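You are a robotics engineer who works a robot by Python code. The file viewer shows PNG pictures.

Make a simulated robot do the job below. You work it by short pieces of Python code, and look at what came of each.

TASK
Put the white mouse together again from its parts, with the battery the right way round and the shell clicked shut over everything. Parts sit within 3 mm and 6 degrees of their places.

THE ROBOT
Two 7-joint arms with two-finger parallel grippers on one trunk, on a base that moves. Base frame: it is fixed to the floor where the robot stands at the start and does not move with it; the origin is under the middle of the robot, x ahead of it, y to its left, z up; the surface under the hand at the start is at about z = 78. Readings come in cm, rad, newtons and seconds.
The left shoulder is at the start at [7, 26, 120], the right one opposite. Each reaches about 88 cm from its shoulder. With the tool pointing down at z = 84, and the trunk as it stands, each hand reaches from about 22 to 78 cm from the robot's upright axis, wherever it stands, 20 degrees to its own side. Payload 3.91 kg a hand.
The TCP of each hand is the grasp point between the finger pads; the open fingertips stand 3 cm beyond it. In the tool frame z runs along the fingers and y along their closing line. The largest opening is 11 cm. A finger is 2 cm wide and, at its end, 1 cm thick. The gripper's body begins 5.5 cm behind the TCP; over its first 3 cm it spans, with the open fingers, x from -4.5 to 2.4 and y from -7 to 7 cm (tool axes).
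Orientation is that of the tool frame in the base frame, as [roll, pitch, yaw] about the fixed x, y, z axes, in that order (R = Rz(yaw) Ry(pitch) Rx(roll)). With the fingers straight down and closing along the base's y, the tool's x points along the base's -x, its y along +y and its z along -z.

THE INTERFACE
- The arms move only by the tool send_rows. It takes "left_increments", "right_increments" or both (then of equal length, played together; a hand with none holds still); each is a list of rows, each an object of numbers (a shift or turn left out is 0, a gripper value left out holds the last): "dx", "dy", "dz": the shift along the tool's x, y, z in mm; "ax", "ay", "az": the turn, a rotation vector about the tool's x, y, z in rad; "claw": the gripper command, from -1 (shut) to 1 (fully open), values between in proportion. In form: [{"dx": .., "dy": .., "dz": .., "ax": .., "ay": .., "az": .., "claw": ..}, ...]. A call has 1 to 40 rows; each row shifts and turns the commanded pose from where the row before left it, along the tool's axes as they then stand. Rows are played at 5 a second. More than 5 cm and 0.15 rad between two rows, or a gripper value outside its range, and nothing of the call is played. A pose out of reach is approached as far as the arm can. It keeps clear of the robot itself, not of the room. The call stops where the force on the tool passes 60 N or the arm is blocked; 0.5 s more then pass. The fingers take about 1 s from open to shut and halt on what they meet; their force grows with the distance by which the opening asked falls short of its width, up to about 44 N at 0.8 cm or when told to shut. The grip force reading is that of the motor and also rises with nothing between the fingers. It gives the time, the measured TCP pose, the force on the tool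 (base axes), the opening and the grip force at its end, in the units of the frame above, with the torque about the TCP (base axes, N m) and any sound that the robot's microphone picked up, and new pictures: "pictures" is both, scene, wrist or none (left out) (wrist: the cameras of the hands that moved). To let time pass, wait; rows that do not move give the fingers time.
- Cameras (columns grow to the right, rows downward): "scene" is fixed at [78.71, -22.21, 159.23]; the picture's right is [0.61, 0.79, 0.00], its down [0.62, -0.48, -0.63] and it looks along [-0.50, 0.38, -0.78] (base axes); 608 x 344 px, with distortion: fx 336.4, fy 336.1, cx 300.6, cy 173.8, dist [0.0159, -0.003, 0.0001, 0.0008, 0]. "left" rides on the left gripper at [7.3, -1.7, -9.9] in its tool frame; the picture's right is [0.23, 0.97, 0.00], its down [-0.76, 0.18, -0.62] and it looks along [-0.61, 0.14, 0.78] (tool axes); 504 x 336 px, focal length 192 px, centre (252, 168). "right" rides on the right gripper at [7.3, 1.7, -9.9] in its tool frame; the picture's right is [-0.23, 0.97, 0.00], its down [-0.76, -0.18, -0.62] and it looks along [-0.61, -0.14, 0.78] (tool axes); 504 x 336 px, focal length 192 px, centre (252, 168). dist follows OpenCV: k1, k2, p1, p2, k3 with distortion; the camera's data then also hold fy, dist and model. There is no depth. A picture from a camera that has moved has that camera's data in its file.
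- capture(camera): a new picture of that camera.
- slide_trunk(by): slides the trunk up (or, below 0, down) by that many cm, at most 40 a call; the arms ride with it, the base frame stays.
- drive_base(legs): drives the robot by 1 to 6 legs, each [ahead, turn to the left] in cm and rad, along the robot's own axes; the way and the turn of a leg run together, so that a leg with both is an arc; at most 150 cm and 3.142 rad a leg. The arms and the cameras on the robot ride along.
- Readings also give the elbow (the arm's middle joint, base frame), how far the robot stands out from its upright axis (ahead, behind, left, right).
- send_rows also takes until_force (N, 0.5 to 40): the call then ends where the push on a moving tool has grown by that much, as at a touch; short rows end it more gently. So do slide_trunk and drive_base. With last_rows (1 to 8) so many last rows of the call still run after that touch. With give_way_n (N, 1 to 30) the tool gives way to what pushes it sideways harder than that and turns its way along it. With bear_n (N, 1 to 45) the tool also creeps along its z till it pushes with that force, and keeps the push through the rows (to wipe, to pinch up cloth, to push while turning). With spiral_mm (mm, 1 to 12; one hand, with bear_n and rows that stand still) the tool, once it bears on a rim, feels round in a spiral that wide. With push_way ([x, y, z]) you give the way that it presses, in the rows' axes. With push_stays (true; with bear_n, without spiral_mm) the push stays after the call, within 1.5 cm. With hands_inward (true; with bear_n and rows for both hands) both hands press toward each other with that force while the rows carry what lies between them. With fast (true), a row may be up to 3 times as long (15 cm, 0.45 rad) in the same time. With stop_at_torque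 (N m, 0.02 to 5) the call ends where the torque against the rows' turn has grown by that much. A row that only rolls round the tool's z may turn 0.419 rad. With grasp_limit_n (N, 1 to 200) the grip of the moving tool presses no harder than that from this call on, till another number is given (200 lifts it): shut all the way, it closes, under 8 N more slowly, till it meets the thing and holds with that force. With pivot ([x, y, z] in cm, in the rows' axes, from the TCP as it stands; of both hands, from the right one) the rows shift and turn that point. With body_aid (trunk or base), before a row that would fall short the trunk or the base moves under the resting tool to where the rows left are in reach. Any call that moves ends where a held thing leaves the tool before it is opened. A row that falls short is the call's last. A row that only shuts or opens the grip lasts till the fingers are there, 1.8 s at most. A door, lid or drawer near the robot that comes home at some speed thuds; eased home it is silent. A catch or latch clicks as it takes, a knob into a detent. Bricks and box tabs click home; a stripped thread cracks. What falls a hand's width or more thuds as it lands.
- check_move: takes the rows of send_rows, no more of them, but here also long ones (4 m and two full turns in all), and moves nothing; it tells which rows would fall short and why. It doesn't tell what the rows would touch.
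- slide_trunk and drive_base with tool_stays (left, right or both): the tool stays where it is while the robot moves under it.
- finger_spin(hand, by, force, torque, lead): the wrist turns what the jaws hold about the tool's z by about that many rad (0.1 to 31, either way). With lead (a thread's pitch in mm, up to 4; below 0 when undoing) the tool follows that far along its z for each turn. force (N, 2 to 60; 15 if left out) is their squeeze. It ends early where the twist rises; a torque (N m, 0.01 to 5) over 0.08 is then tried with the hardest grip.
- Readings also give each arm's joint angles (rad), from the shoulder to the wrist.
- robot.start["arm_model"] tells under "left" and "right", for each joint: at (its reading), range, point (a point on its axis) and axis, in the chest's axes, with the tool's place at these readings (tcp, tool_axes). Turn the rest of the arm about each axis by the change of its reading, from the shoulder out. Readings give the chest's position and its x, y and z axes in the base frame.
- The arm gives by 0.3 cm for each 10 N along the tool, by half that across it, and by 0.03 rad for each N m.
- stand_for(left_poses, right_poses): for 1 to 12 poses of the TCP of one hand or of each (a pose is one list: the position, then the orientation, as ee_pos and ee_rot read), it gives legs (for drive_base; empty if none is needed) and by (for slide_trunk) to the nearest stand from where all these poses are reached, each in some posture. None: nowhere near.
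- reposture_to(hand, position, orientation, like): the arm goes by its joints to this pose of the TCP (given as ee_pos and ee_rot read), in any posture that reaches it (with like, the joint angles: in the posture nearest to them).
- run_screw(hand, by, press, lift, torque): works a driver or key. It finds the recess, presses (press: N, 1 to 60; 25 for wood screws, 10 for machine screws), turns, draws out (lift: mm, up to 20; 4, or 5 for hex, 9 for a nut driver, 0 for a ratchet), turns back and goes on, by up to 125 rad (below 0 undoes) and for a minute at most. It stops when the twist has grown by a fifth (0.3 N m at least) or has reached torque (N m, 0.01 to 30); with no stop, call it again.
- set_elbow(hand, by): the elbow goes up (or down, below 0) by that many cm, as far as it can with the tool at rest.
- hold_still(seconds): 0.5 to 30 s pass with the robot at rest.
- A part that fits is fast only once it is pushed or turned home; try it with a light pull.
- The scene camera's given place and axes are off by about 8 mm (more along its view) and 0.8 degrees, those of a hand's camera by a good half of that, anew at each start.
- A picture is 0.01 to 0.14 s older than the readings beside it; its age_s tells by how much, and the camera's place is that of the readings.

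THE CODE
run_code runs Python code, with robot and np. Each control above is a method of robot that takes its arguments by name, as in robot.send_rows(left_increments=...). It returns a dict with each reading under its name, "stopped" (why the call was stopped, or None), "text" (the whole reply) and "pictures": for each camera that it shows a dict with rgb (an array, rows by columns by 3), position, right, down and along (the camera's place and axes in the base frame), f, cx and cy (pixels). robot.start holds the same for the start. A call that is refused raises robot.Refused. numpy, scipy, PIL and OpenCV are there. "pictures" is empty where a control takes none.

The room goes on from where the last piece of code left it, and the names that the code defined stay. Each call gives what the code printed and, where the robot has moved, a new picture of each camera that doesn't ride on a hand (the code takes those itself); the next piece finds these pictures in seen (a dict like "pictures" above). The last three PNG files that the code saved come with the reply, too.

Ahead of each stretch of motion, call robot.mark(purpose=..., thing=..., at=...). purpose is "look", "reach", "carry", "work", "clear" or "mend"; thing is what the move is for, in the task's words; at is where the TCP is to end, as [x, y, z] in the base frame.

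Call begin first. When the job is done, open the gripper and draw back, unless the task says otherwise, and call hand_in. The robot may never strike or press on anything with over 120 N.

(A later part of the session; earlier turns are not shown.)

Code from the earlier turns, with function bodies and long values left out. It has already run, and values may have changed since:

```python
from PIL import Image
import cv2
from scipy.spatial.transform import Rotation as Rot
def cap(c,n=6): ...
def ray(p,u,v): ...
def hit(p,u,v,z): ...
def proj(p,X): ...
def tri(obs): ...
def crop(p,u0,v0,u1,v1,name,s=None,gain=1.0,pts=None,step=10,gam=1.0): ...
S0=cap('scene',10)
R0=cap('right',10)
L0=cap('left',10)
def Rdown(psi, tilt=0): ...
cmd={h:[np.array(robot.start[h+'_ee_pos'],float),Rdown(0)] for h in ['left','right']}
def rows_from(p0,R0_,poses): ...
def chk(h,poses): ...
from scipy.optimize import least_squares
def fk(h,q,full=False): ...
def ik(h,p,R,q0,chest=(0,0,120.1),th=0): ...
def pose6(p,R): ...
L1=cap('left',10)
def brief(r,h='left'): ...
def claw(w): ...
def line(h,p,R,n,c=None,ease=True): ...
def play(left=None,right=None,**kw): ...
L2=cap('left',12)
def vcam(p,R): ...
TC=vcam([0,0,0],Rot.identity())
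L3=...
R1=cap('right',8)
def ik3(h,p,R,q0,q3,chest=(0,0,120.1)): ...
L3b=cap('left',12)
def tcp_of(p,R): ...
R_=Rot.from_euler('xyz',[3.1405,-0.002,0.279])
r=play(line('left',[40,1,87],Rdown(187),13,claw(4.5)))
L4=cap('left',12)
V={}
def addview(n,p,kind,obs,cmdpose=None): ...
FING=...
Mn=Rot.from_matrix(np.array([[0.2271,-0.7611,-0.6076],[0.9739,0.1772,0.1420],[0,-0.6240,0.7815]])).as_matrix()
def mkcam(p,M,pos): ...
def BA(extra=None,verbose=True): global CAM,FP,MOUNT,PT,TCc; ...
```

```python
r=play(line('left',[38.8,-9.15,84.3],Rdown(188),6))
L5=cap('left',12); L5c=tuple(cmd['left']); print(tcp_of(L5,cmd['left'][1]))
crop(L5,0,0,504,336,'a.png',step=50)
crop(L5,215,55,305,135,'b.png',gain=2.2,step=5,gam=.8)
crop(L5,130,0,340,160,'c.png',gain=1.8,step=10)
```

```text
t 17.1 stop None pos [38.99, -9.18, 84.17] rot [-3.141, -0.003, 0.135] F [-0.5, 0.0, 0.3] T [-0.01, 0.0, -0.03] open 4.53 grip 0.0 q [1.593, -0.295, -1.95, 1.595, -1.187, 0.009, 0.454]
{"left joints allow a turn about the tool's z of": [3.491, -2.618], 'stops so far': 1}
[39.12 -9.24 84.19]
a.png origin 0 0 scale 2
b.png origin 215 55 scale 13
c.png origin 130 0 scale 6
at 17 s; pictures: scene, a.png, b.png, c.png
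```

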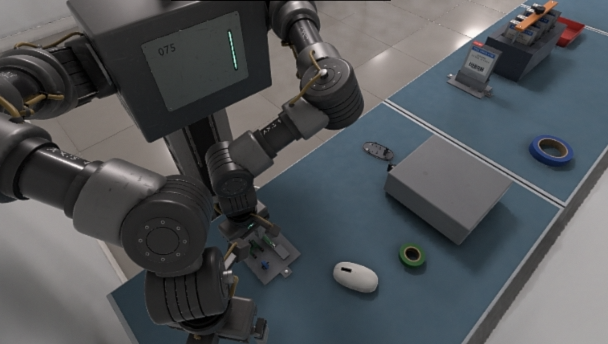

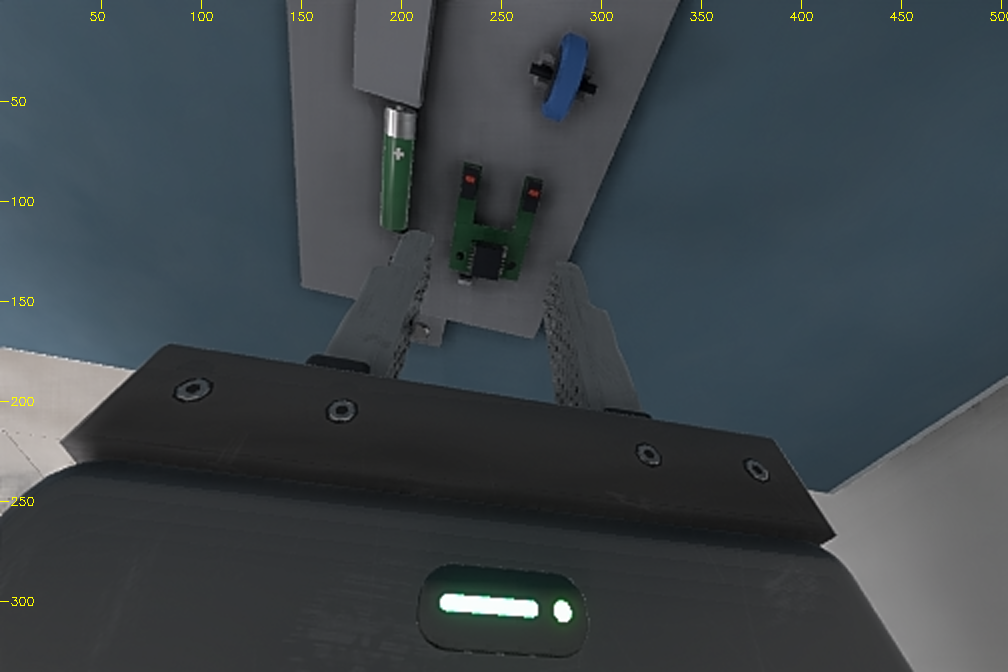

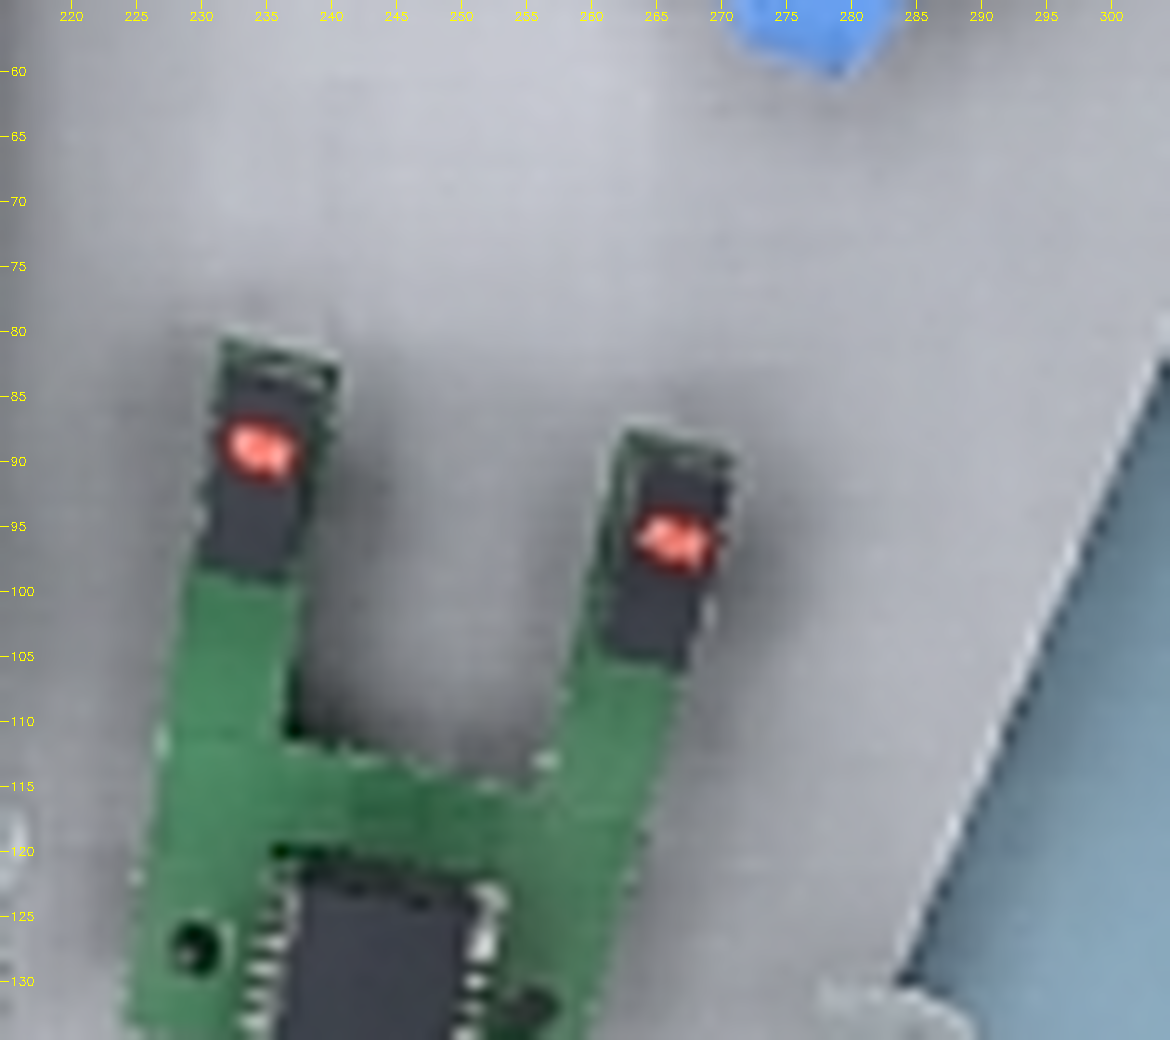

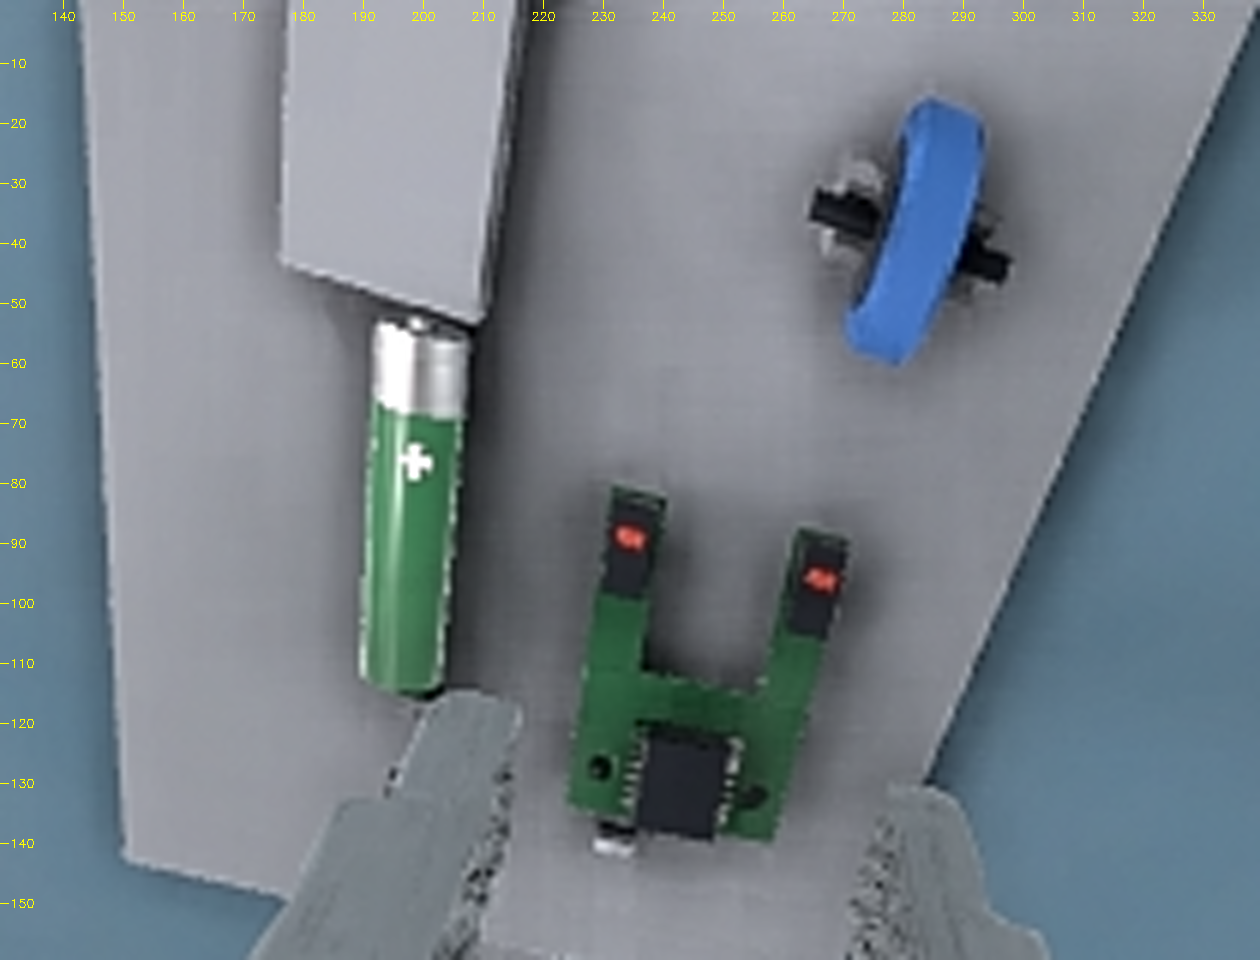

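```python
crop(L5,215,105,275,150,'a.png',gain=2.6,step=5,gam=.8)
crop(L5,140,130,290,180,'b.png',gain=1.8,step=5)
crop(R1,290,5,375,100,'c.png',gain=2.2,step=5,gam=.8)
```

```text
a.png origin 215 105 scale 23
b.png origin 140 130 scale 9
c.png origin 290 5 scale 11
at 17 s; pictures: a.png, b.png, c.png
```

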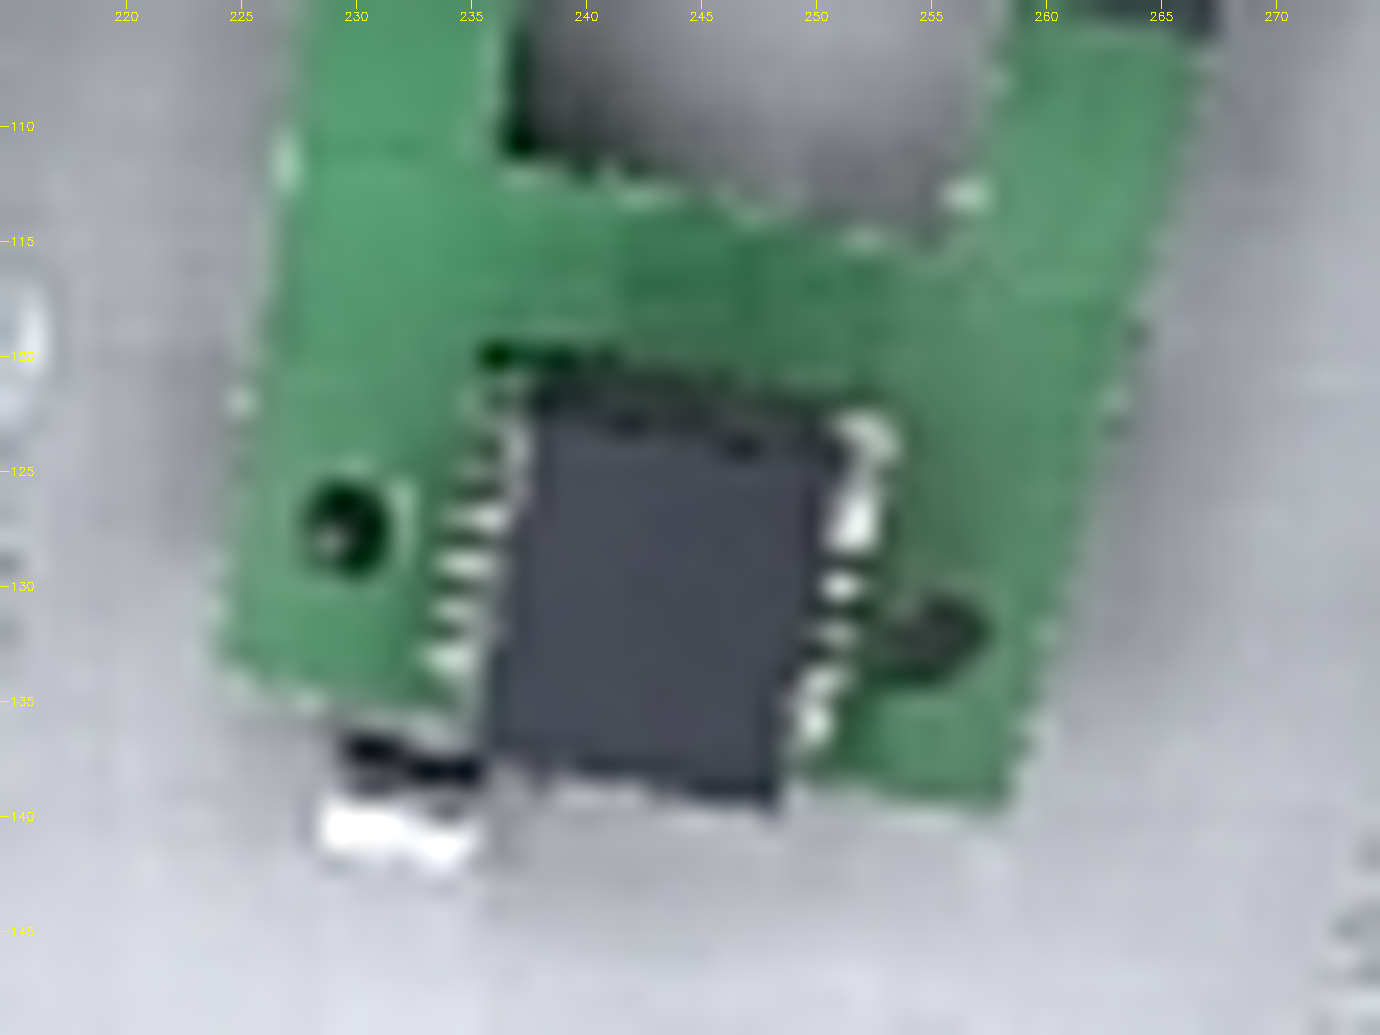

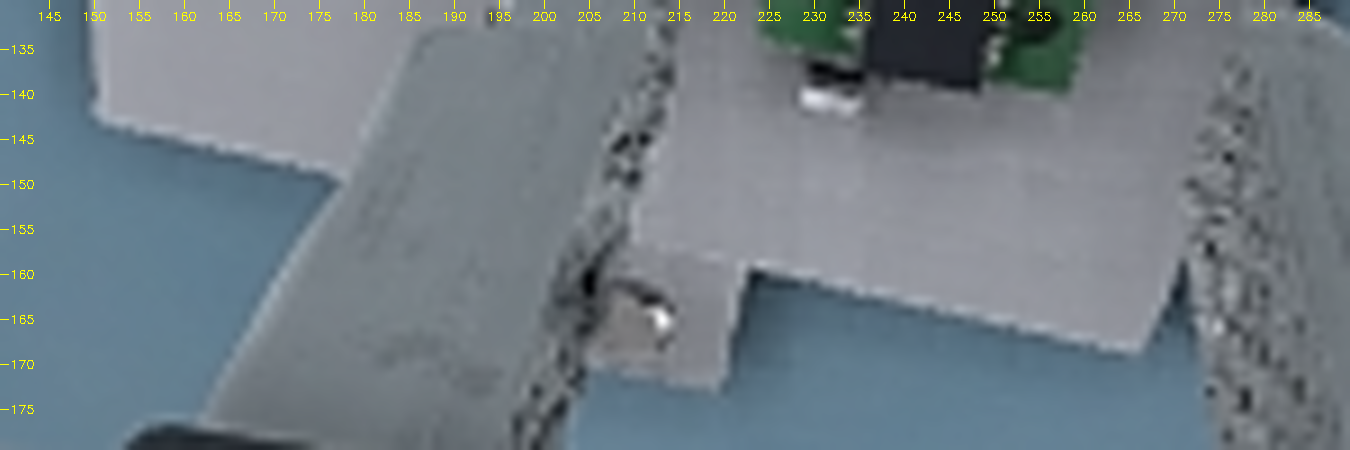

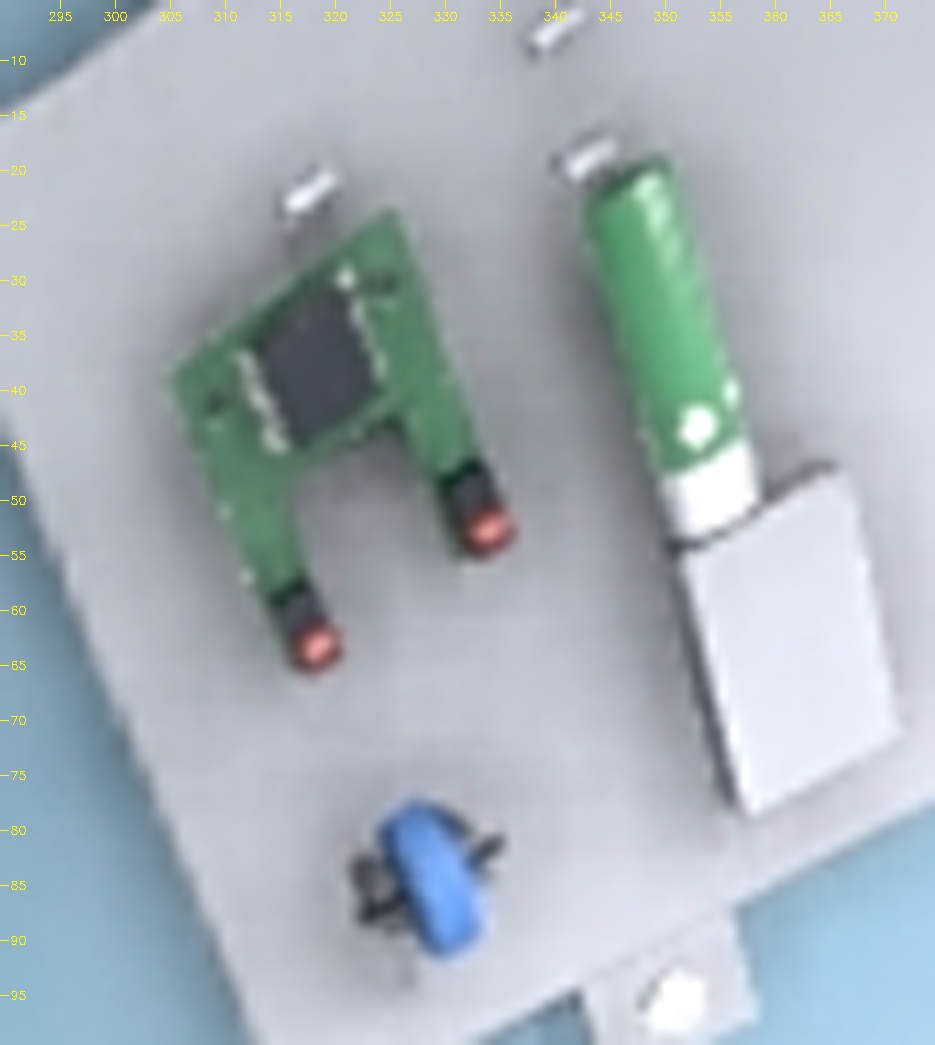

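```python
addview('L5',L5,'L',dict(c2=(150.2,143.2),c1=(266.2,168.9),blk2=(176,43.2),blk1=(208.3,52.8),sw2=(234.5,89),sw1=(266.4,96),hole2=(229.5,127.6),hole1=(255.2,132.4),b2=(223.8,133.8),b1=(258.3,139.9),f2=(231.6,80.8),f1=(271.2,89.8),
  ch3=(235.6,137.6),ch4=(248.3,139.7),ch1=(237.7,122.8),ch2=(251,125),stub=(231.8,140.7),bplus=(198.6,76.5),wheel=(282.5,38)),L5c)
addview('R1',R1,'R',dict(sw2=(333.9,52.6),sw1=(318.4,63.3),hole2=(324.5,30.3),hole1=(309.3,41.3),b2=(325.3,23.2),b1=(304.8,38.5),blk1=(351.7,54.8),blk2=(365.8,46.8),blk3=(371.5,71),blk4=(357.4,78.8),stub=(317.7,22),stubB=(343.2,19),stubC=(340.2,7),wheel=(329,84.4)))
V['L4']['obs'].update(b2=(310,158.3),b1=(335.3,161.8),f2=(325,120.3),ch3=(321.7,161),ch4=(330.7,162.4),ch1=(325.8,149.8),ch2=(335.3,151.5),bplus=(305.7,119.7),wheel=(375.4,96.4))
V['R0']['obs'].update(b2=(246.2,66.8),b1=(228.3,74.8),stub=(239.7,63.7),stubB=(261.5,67),stubC=(259,56.5),wheel=(247.7,118.5))
V['L1']['obs'].update(wheel=(444.9,184))
V['S0']['obs'].update(wheel=(264.6,264.3))
BA()
```

```text
cost 47.34453024182572 cam in tool [  7.16  -1.13 -10.  ] rot deg [-0.27 -0.1   0.18] sd [0.04 0.07 0.09] [0.16 0.12 0.11] fp [-0.04 -0.02]
S0 [-0. -0. -0.] [-0.29  0.01  0.  ] {'blk1': [-0.4, -0.8]}
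R0 [ 0.03  0.04 -0.  ] [ 1.32 -1.1   0.54] {'wheel': [0.7, 0.1]}
L0 [-0. -0. -0.] [-0.08  0.14 -0.14] {}
L1 [ 0.01 -0.02  0.02] [-0.84 -0.4   0.79] {'bolt1': [1.0, 0.2]}
L2 [ 0.03  0.03 -0.03] [ 2.01 -0.39 -1.39] {}
L3 [-0.04 -0.    0.02] [-0.03  1.07  0.07] {}
L3b [-0.   -0.02 -0.  ] [-0.46 -0.    0.37] {}
L4 [-0.02  0.01  0.04] [-0.64  0.35  0.61] {}
L5 [ 0.02 -0.01 -0.03] [-0.11  0.07 -0.32] {}
R1 [-0.02 -0.02 -0.01] [-0.96  1.07 -0.2 ] {}
c1 [ 34.35 -13.21  78.12] [0.08 0.08 0.13]
c2 [33.31 -1.33 78.11] [0.07 0.06 0.13]
c3 [48.23 -0.09 78.12] [0.05 0.06 0.13]
c4 [ 49.23 -11.96  78.12] [0.07 0.08 0.13]
bolt1 [32.76 -7.32 78.21] [0.08 0.08 0.14]
bolt2 [49.77 -5.97 78.22] [0.06 0.07 0.14]
sw1 [41.73 -9.96 79.02] [0.06 0.07 0.14]
sw2 [41.35 -7.46 79.07] [0.06 0.06 0.13]
blk1 [42.96 -5.06 78.94] [0.06 0.06 0.13]
blk2 [42.76 -2.93 78.94] [0.06 0.05 0.13]
blk3 [46.73 -2.53 78.94] [0.05 0.06 0.13]
blk4 [46.93 -4.74 78.94] [0.06 0.06 0.13]
slot1 [58.05  4.79 80.09] [0.1  0.11 0.22]
slot2 [60.19  6.07 80.71] [0.09 0.11 0.22]
plus [32.56 39.07 78.21] [0.09 0.05 0.18]
minus [31.7  41.56 78.21] [0.1  0.04 0.19]
wheel [45.53 -9.34 79.52] [0.06 0.07 0.14]
hole1 [ 38.3  -10.35  78.67] [0.07 0.07 0.14]
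b2 [37.23 -7.74 78.84] [0.07 0.06 0.14]
b1 [ 37.72 -10.88  78.76] [0.07 0.07 0.14]
stub [36.64 -8.63 78.53] [0.07 0.06 0.14]
stubB [37.87 -5.35 78.67] [0.08 0.08 0.26]
stubC [36.37 -5.44 78.55] [0.08 0.08 0.26]
rib1 [33.61 42.25 78.3 ] [0.1  0.04 0.2 ]
rib2 [34.48 39.61 78.3 ] [0.09 0.05 0.2 ]
rib3 [32.33 41.83 78.3 ] [0.11 0.04 0.2 ]
rib4 [33.22 39.19 78.3 ] [0.1  0.05 0.2 ]
pinL [35.   42.44 78.51] [0.09 0.04 0.21]
pinR [35.72 40.27 78.51] [0.08 0.04 0.21]
hole2 [37.96 -8.03 78.74] [0.07 0.06 0.14]
f2 [41.61 -7.08 78.21] [0.07 0.06 0.16]
ch3 [37.7  -8.75 79.6 ] [0.09 0.07 0.16]
ch4 [37.85 -9.86 79.53] [0.09 0.08 0.16]
ch1 [38.98 -8.52 79.35] [0.08 0.07 0.16]
ch2 [39.16 -9.63 79.33] [0.08 0.07 0.16]
bplus [41.29 -4.76 79.14] [0.06 0.06 0.15]
at 17 s; pictures: none, as the robot has not moved
```

```python
crop(L3,160,48,225,102,'a.png',gain=1.6,step=5)
crop(L3b,160,48,225,102,'b.png',gain=1.6,step=5)
crop(L2,215,66,275,116,'c.png',gain=1.6,step=5)
def hitp(c,u,v,ax,val):
    o,d=ray(c,u,v); return o+d*(val-o[ax])/d[ax]
for uv in [(216.5,117.2),(206,114.5),(201,117.5),(194.5,132.3),(185.5,133.3),(175,154)]: print(uv,hitp(TCc,*uv,0,0.96))
for uv in [(277.3,129.8),(286,131.5),(290,135.5),(294,151),(301.5,155.5)]: print(uv,hitp(TCc,*uv,0,0.96))
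```

```text
a.png origin 160 48 scale 20
b.png origin 160 48 scale 20
c.png origin 215 66 scale 22
(216.5, 117.2) [ 0.96 -2.3   2.96]
(206, 114.5) [ 0.96 -3.05  3.03]
(201, 117.5) [ 0.96 -3.28  2.42]
(194.5, 132.3) [ 0.96 -3.24  0.33]
(185.5, 133.3) [ 0.96 -3.69  0.02]
(175, 154) [ 0.96 -3.65 -2.08]
(277.3, 129.8) [0.96 2.25 2.99]
(286, 131.5) [0.96 2.94 3.02]
(290, 135.5) [0.96 3.17 2.5 ]
(294, 151) [0.96 3.11 0.44]
(301.5, 155.5) [0.96 3.55 0.07]
at 17 s; pictures: a.png, b.png, c.png
```

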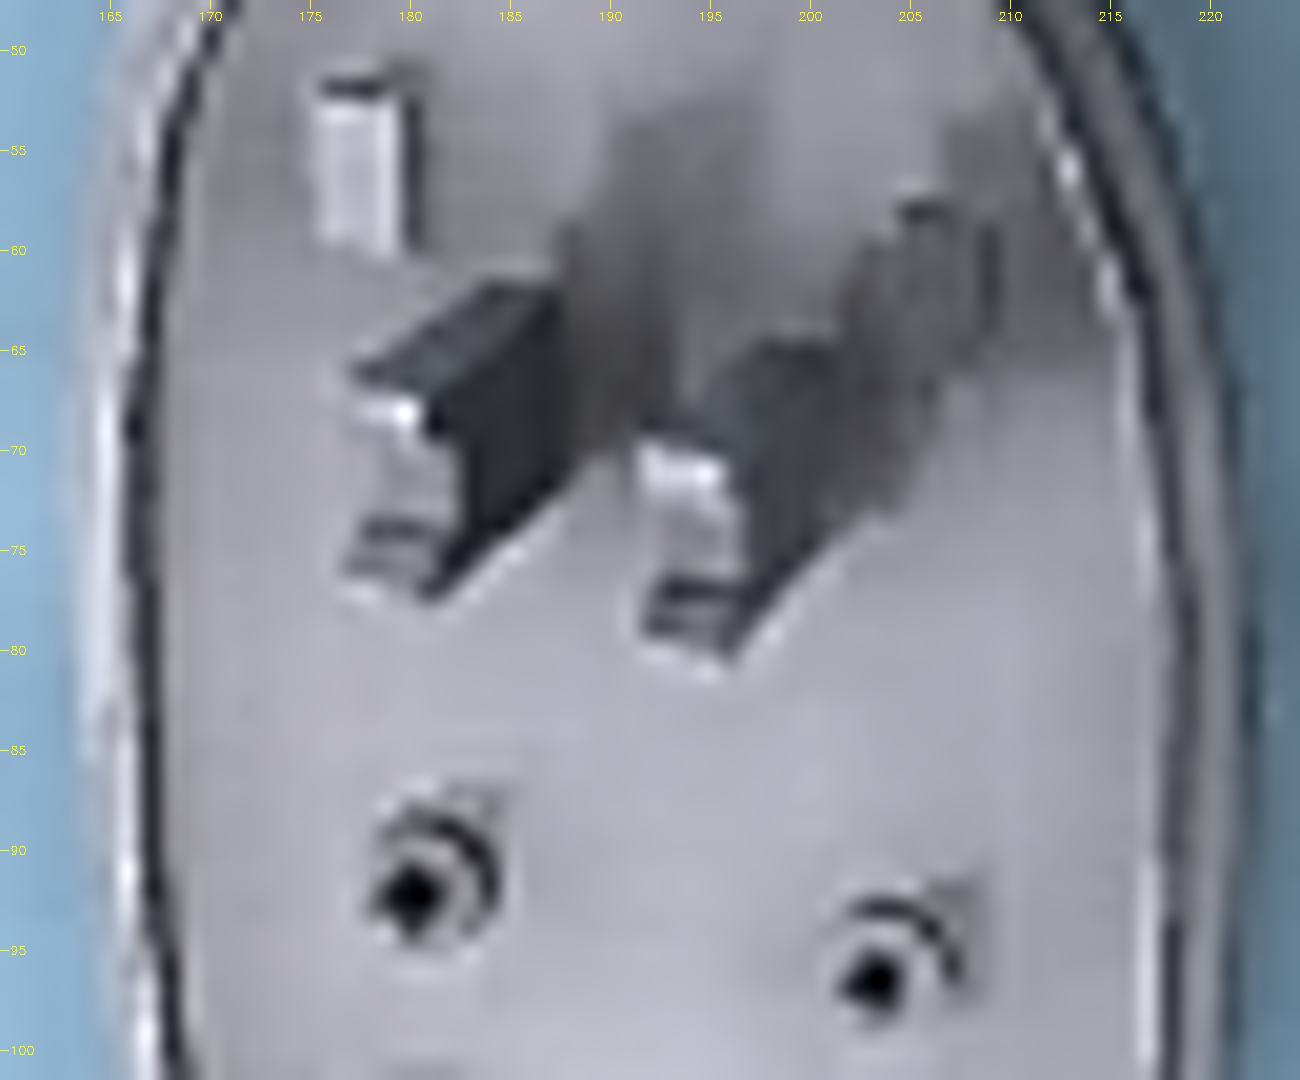

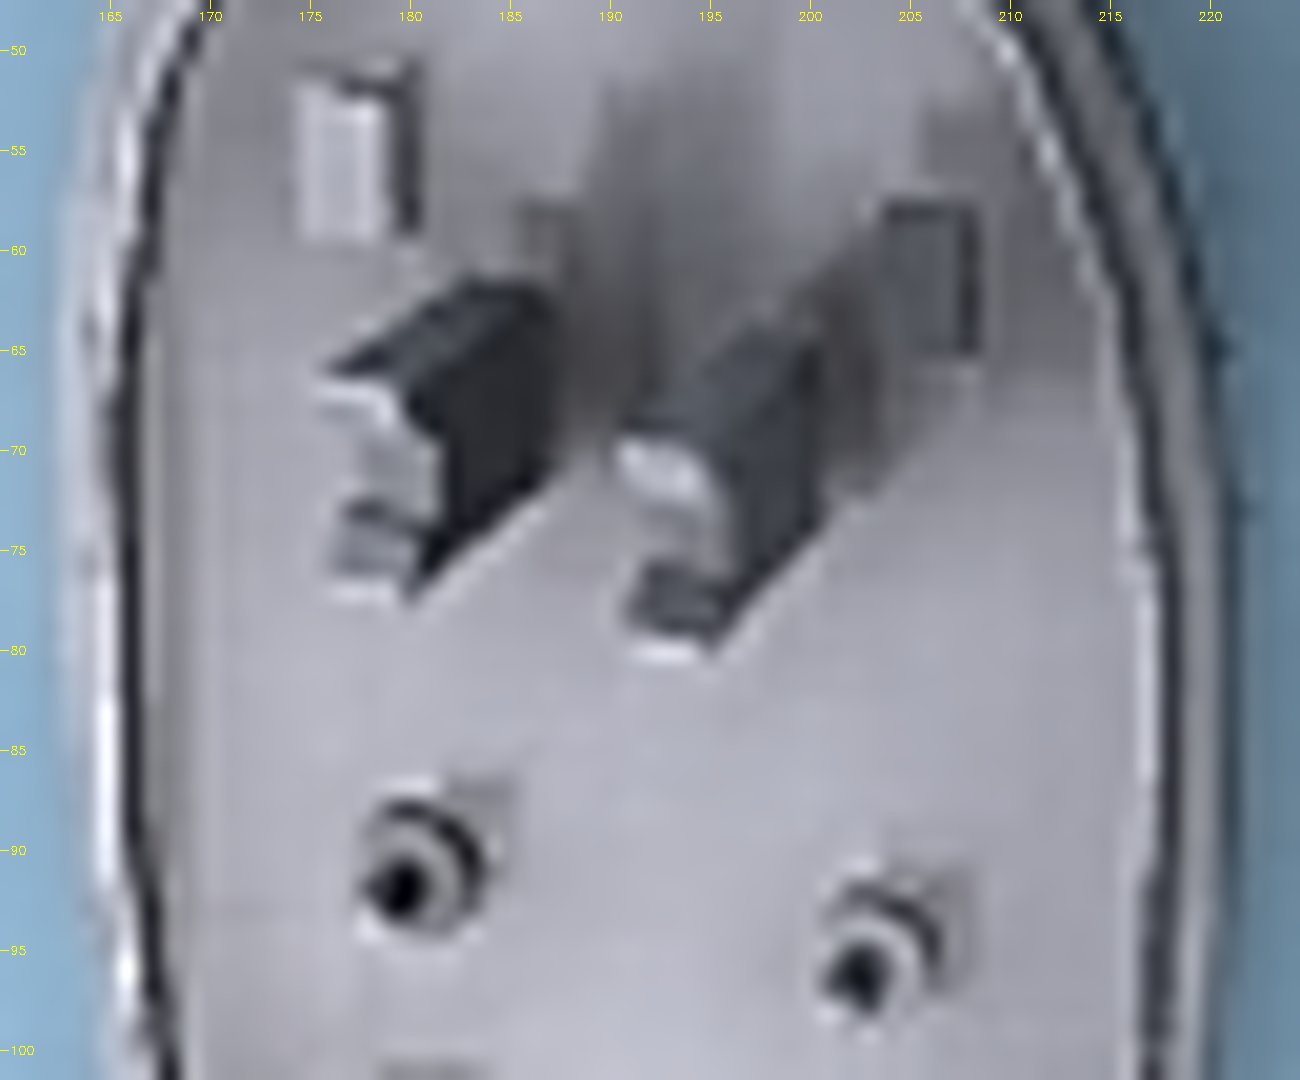

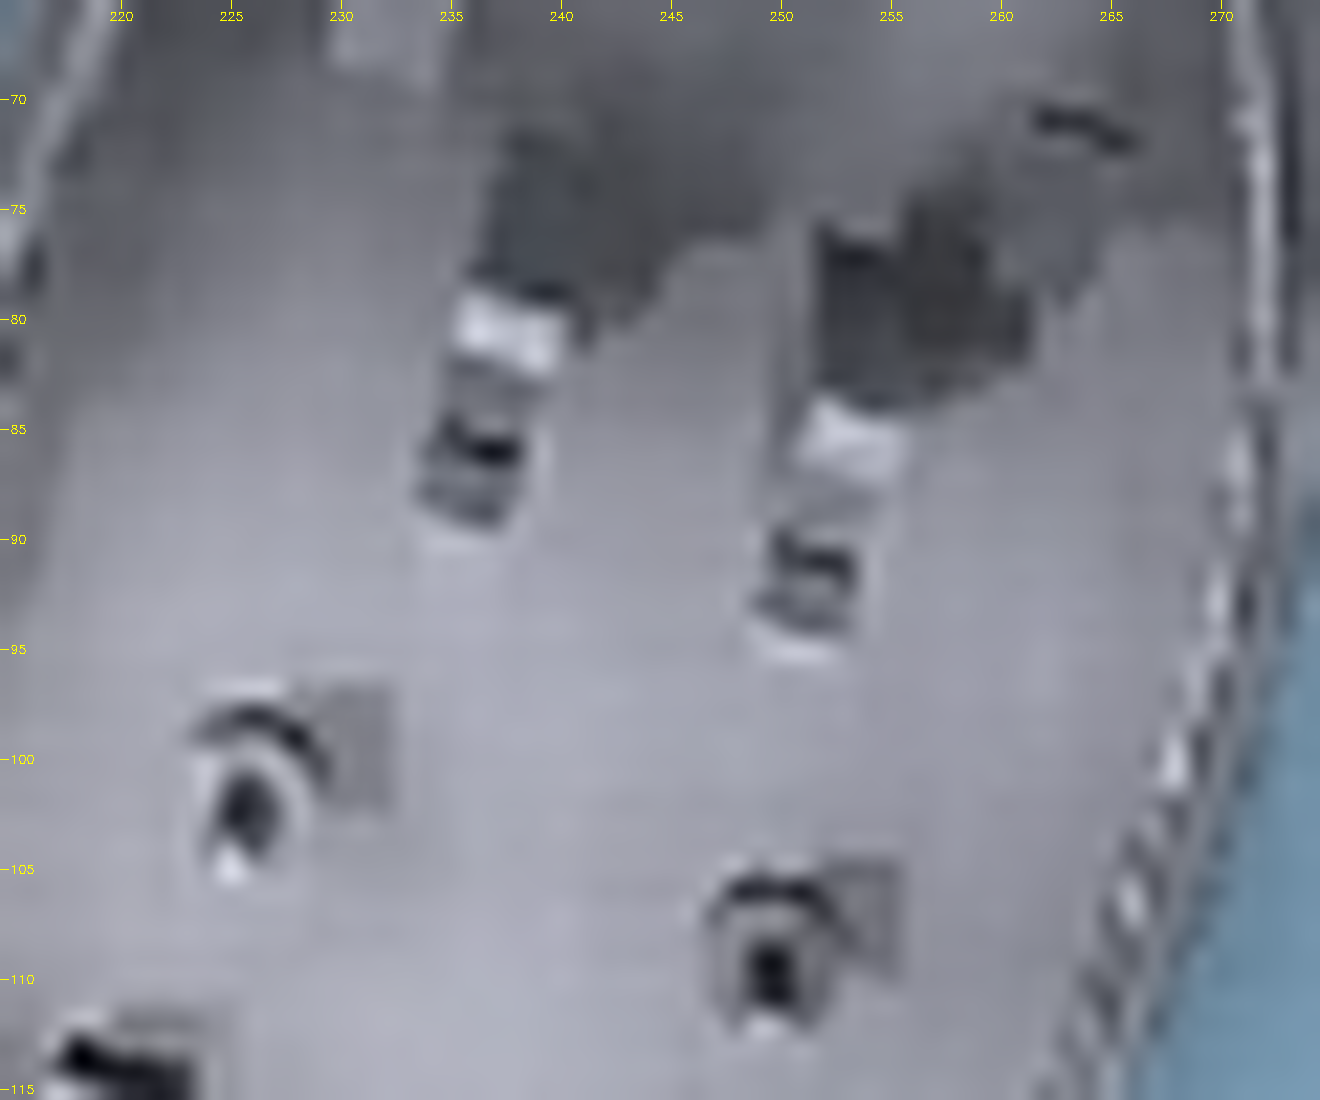

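```python
G0=dict(x=35.36,y=41.35,z=78.1,h=18.5,py=1.16,hs=.25,hp=.9,ff=3.1,fr=2.3,fi=.45,fo=.8,fh=2.0,r1=-1.4,r2=-2.7,ry=1.4,mx=-3.4,my=1.3,sx=3.6,sy=1.3)
def basepts(g):
    D={}
    for s,n in((1,'L'),(-1,'R')):
        D['so'+n]=(0,s*g['py'],g['hs']); D['tip'+n]=(0,s*g['py'],g['hp']); D['arc'+n]=(0.28,s*g['py'],g['hs']/2); D['pin'+n]=(.1,s*g['py'],(g['hs']+g['hp'])/2-.05)
        for a in 'io':
            D['fb'+a+n]=(g['ff'],s*g['f'+a],0); D['ft'+a+n]=(g['ff'],s*g['f'+a],g['fh']); D['rt'+a+n]=(g['fr'],s*g['f'+a],g['fh']); D['rb'+a+n]=(g['fr'],s*g['f'+a],0)
        D['rest'+n]=(g['sx'],s*g['sy'],g['hs'])
    D.update(rib1=(g['r1'],g['ry'],.2),rib2=(g['r1'],-g['ry'],.2),rib3=(g['r2'],g['ry'],.2),rib4=(g['r2'],-g['ry'],.2),minus=(g['mx'],g['my'],0),plus=(g['mx'],-g['my'],0))
    return {k:np.array(v,float) for k,v in D.items()}
def m2w(g,X): return Rot.from_euler('z',g['h'],degrees=True).apply(np.array(X,float))+[g['x'],g['y'],g['z']]
def w2m(g,X): return Rot.from_euler('z',-g['h'],degrees=True).apply(np.array(X,float)-[g['x'],g['y'],g['z']])
BO={v:{k:u for k,u in V[v]['obs'].items() if k[:3] in('rib','min','plu')} for v in ['L1','L2','L3','L3b']}
BO['L2'].update(soL=(225.9,101.7),soR=(249.7,109.3),tipL=(225.1,104.9),tipR=(249.3,112),arcL=(226.5,98.2),arcR=(250.4,106),fboL=(237.6,71.2),fbiR=(251.7,75.6),ftoL=(235.6,78.3),ftiL=(240.3,79.8),ftiR=(251.3,83.4),ftoR=(255.8,84.8),rtoL=(233.2,88.5),rtiL=(237.4,89.9),rtiR=(248.6,93.4),rtoR=(252.9,94.8),restL=(232.6,65),restR=(262.4,75.4))
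BO['L3'].update(soL=(180.7,91.8),soR=(203.9,96),tipL=(178.6,93.9),tipR=(202,98.2),fboL=(183.7,61.2),fbiL=(187.6,62.2),ftoL=(176.8,66.2),ftiL=(180.6,67.4),ftiR=(191.2,69.3),ftoR=(195.3,70.3),rtoL=(176.6,76.5),rtiL=(180.8,77.7),rtiR=(191.4,79.5),rtoR=(195.9,80.6),rbiL=(188,71.3),restL=(177.3,56.2),restR=(206.3,62))
BO['L3b'].update(soL=(180,91.3),soR=(203.2,95.5),tipL=(178,93.5),tipR=(201.3,97.9),fboL=(183,60.9),fbiL=(187,62),ftoL=(175.9,66),ftiL=(179.6,67),ftiR=(190.5,69),ftoR=(194.6,70),rtoL=(175.9,76.2),rtiL=(179.9,77.3),rtiR=(190.8,79),rtoR=(195.1,80),rbiL=(187.3,71),restL=(176.6,55.7),restR=(205.6,61.7))
ks=list(G0)
def f(x):
    g=dict(zip(ks,x)); D=basepts(g); r=[[(g['z']-78.1)/.1]]
    for v in BO: r.append(((proj(CAM[v],m2w(g,[D[k] for k in BO[v]]))-list(BO[v].values()))/.35).ravel())
    return np.concatenate(r)
s=least_squares(f,list(G0.values())); G=dict(zip(ks,s.x)); print(s.cost,len(s.fun),{k:round(float(v),3) for k,v in G.items()})
def ortho(c,fn,xr,yr,z,name,res=100,gain=1.5,gam=1.0,marks=None):
    xs=np.arange(xr[0],xr[1],1/res); ys=np.arange(yr[1],yr[0],-1/res); X,Y=np.meshgrid(xs,ys)
    uv=proj(c,fn(np.c_[X.ravel(),Y.ravel(),np.full(X.size,z)])).reshape(*X.shape,2).astype(np.float32)
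    a=cv2.remap(c['f32'].astype(np.float32),uv[...,0],uv[...,1],cv2.INTER_CUBIC)
    a=(255*np.clip(a*gain/255,0,1)**gam).astype(np.uint8).copy()
    for x in range(int(np.ceil(xr[0])),int(xr[1])+1):
        cv2.putText(a,str(x),(int((x-xr[0])*res)-6,14),0,.5,(255,255,0),1)
        for y in range(int(np.ceil(yr[0])),int(np.floor(yr[1]))+1):
            cv2.drawMarker(a,(int(round((x-xr[0])*res)),int(round((yr[1]-y)*res))),(255,255,0),0,7)
            cv2.putText(a,str(y),(2,int((yr[1]-y)*res)+4),0,.5,(255,255,0),1)
    for m in (marks if marks is not None else []): cv2.circle(a,(int(round((m[0]-xr[0])*res)),int(round((yr[1]-m[1])*res))),2,(255,0,255),-1)
    if name: Image.fromarray(a).save(name)
    return a
ortho(CAM['L2'],lambda X:m2w(G,X),(-6.5,6.5),(-3.5,3.5),0,'a.png')
ortho(CAM['L3'],lambda X:m2w(G,X),(-6.5,6.5),(-3.5,3.5),0,'b.png');
```

```text
17.923856758371116 153 {'x': 35.339, 'y': 41.35, 'z': 78.147, 'h': 18.146, 'py': 1.144, 'hs': 0.18, 'hp': 0.888, 'ff': 2.8, 'fr': 2.0, 'fi': 0.444, 'fo': 0.795, 'fh': 2.296, 'r1': -1.344, 'r2': -2.677, 'ry': 1.386, 'mx': -3.398, 'my': 1.32, 'sx': 3.157, 'sy': 1.301}
at 17 s; pictures: a.png, b.png
```

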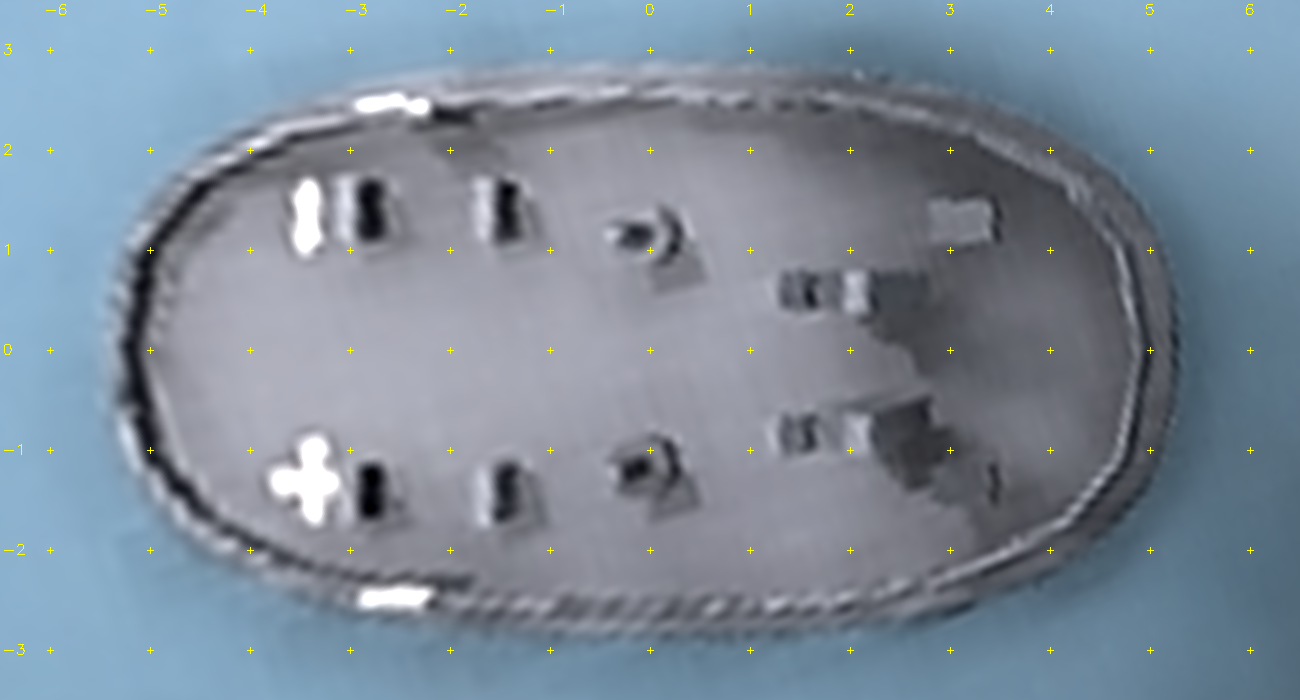

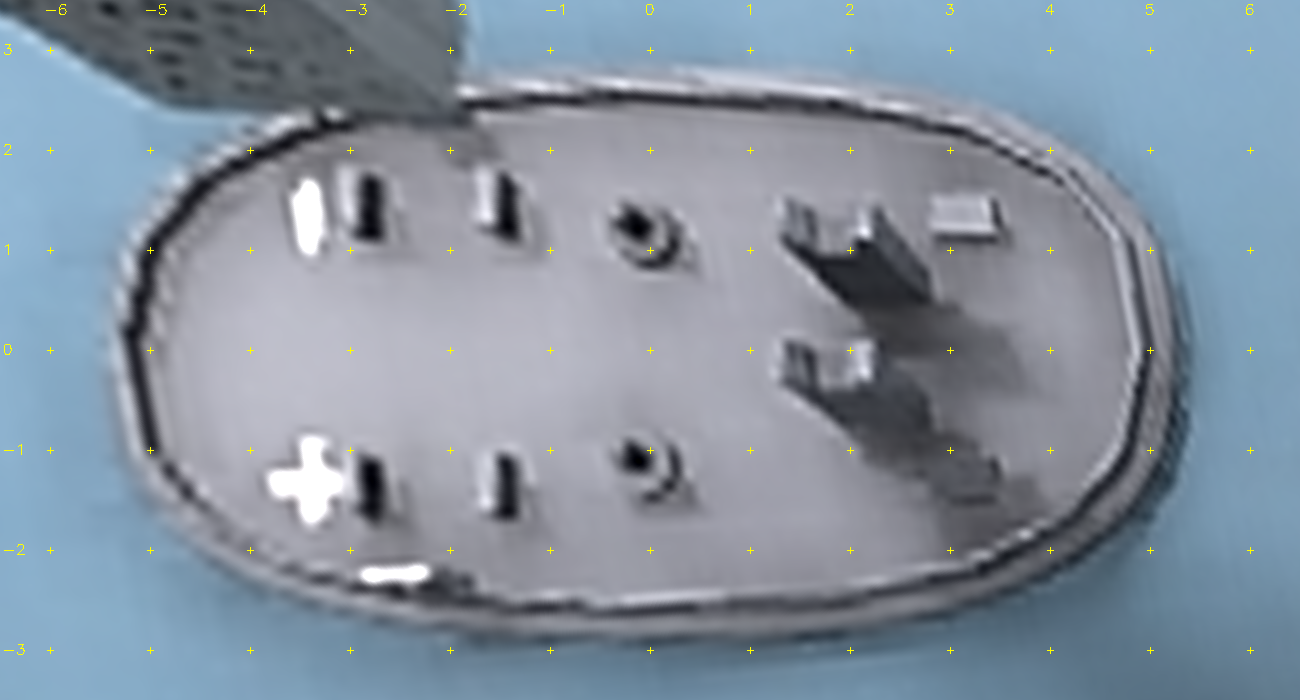

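```python
def Mof(c): return np.c_[c['right'],c['down'],c['along']]
def tool_of(c):
    R=Mof(c)@Mof(TCc).T; return c['position']-R@TCc['position'],Rot.from_matrix(R)
def cam_of(p,R,pic=None): return mkcam(pic or TC,R.as_matrix()@Mof(TCc),np.array(p)+R.apply(TCc['position']))
def ang(R): return (R*Rdown(0).inv()).as_euler('ZYX',degrees=True)
for v in ['L1','L2','L3b','L4','L5']: p,R=tool_of(CAM[v]); print(v,p,ang(R))
B0=dict(x=38.13,y=-9.19,z=78.7,h=8.5,pi=6.5,ro=0,hy=1.16,xr=-.67,xf=3.75,w=1.6,sx=3.3,sy=1.26,sz=.7,c0=-.45,c1=.88,cy=.57,cz=.72,nx=1.5,ny=.92)
def boardpts(b):
    D={}
    for s,n in((1,'2'),(-1,'1')):
        D['hole'+n]=(0,s*b['hy'],0);D['b'+n]=(b['xr'],s*b['w'],0);D['f'+n]=(b['xf'],s*b['w'],-.08);D['sw'+n]=(b['sx'],s*b['sy'],b['sz']);D['n'+n]=(b['nx'],s*b['ny'],-.08)
    D.update(ch3=(b['c0'],b['cy'],b['cz']),ch4=(b['c0'],-b['cy'],b['cz']),ch1=(b['c1'],b['cy'],b['cz']),ch2=(b['c1'],-b['cy'],b['cz']))
    return D
def bR(b): return Rot.from_euler('ZYX',[b['h'],b['pi'],b['ro']],degrees=True)
kb=list(B0); V['L5']['obs'].update(n2=(236.6,111.3),n1=(256,115.3))
def f(x):
    b=dict(zip(kb,x)); D=boardpts(b); r=[]
    for v in V:
        k=[k for k in V[v]['obs'] if k in D]
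        if k: r.append(((proj(CAM[v],bR(b).apply([D[j] for j in k])+x[:3])-[V[v]['obs'][j] for j in k])/.35).ravel())
    return np.concatenate(r)
s=least_squares(f,list(B0.values())); B=dict(zip(kb,s.x)); sd=np.sqrt(np.diag(np.linalg.inv(s.jac.T@s.jac)))
print(s.cost,len(s.fun),{k:(round(float(v),2),round(float(e),2)) for (k,v),e in zip(B.items(),sd)})
print(bR(B).apply([[B['xf'],1.6,0],[B['xf'],-1.6,0],[0,.6,0]])+s.x[:3])
```

```text
L1 [ 38.13  40.05 100.99] [-157.     -0.09    0.17]
L2 [35.39 40.39 85.95] [-157.02   -0.07    0.01]
L3b [37.24 35.99 88.32] [-163.97    0.36    0.11]
L4 [40.15  1.   86.92] [-172.81    0.31   -0.22]
L5 [39.05 -9.2  84.16] [-172.14    0.18    0.03]
15.78160601853309 76 {'x': (38.13, 0.02), 'y': (-9.21, 0.01), 'z': (78.72, 0.03), 'h': (8.56, 0.18), 'pi': (6.86, 1.03), 'ro': (1.2, 0.63), 'hy': (1.18, 0.02), 'xr': (-0.68, 0.02), 'xf': (3.78, 0.02), 'w': (1.59, 0.01), 'sx': (3.38, 0.03), 'sy': (1.26, 0.01), 'sz': (0.73, 0.07), 'c0': (-0.48, 0.03), 'c1': (0.88, 0.03), 'cy': (0.56, 0.01), 'cz': (0.77, 0.05), 'nx': (1.51, 0.03), 'ny': (0.84, 0.02)}
[[ 41.61  -7.07  78.3 ]
 [ 42.08 -10.24  78.23]
 [ 38.05  -8.62  78.73]]
at 17 s; pictures: none, as the robot has not moved
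```

```python
pt,Rt=tool_of(CAM['L5'])
off=cmd['left'][0]-pt; Roff=cmd['left'][1]*Rt.inv()
B['ro']=0.4; Rb=bR(B)
pg=np.array([B['x'],B['y'],B['z']])+Rb.apply([0.4,0,2.98-0.33]); Rg=Rb*Rdown(180)
print(pg,ang(Rg),off)
robot.mark(purpose='reach',thing='circuit board',at=[float(x) for x in pg])
pc=pg+off; Rc=Roff*Rg
ps=line('left',pc+[0,0,1.2],Rc,4,claw(4.0),ease=False)+[(pc+[0,0,d],Rc) for d in (.8,.45,.18,0)]
r=play(ps,until_force=4)
L6=cap('left',12); L6c=tuple(cmd['left'])
crop(L6,190,85,300,175,'a.png',gain=2.4,step=5,gam=.8)
crop(L6,120,0,360,200,'b.png',gain=1.8,step=10)
```

```text
[38.84 -9.13 81.3 ] [-171.44   -6.86   -0.4 ] [-0.25  0.05  0.14]
t 19.4 stop stopped in row 8 (left hand): the force on the tool changed by as much as was asked; the commanded pose now lies on the row's line, as far along as the tool got pos [38.69, -9.25, 81.66] rot [-3.134, 0.117, 0.152] F [-0.1, -0.3, 0.5] T [-0.03, 0.0, -0.02] open 4.02 grip 0.0 q [1.522, -0.278, -1.969, 1.491, -1.15, 0.094, 0.358]
{"left joints allow a turn about the tool's z of": [3.491, -2.793], 'stops so far': 1, 'stopped in row 8 (left hand)': "the force on the tool changed by as much as was asked; the commanded pose now lies on the row's line, as far along as the tool got"}
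a.png origin 190 85 scale 12
b.png origin 120 0 scale 5
at 19 s; pictures: scene, a.png, b.png
```

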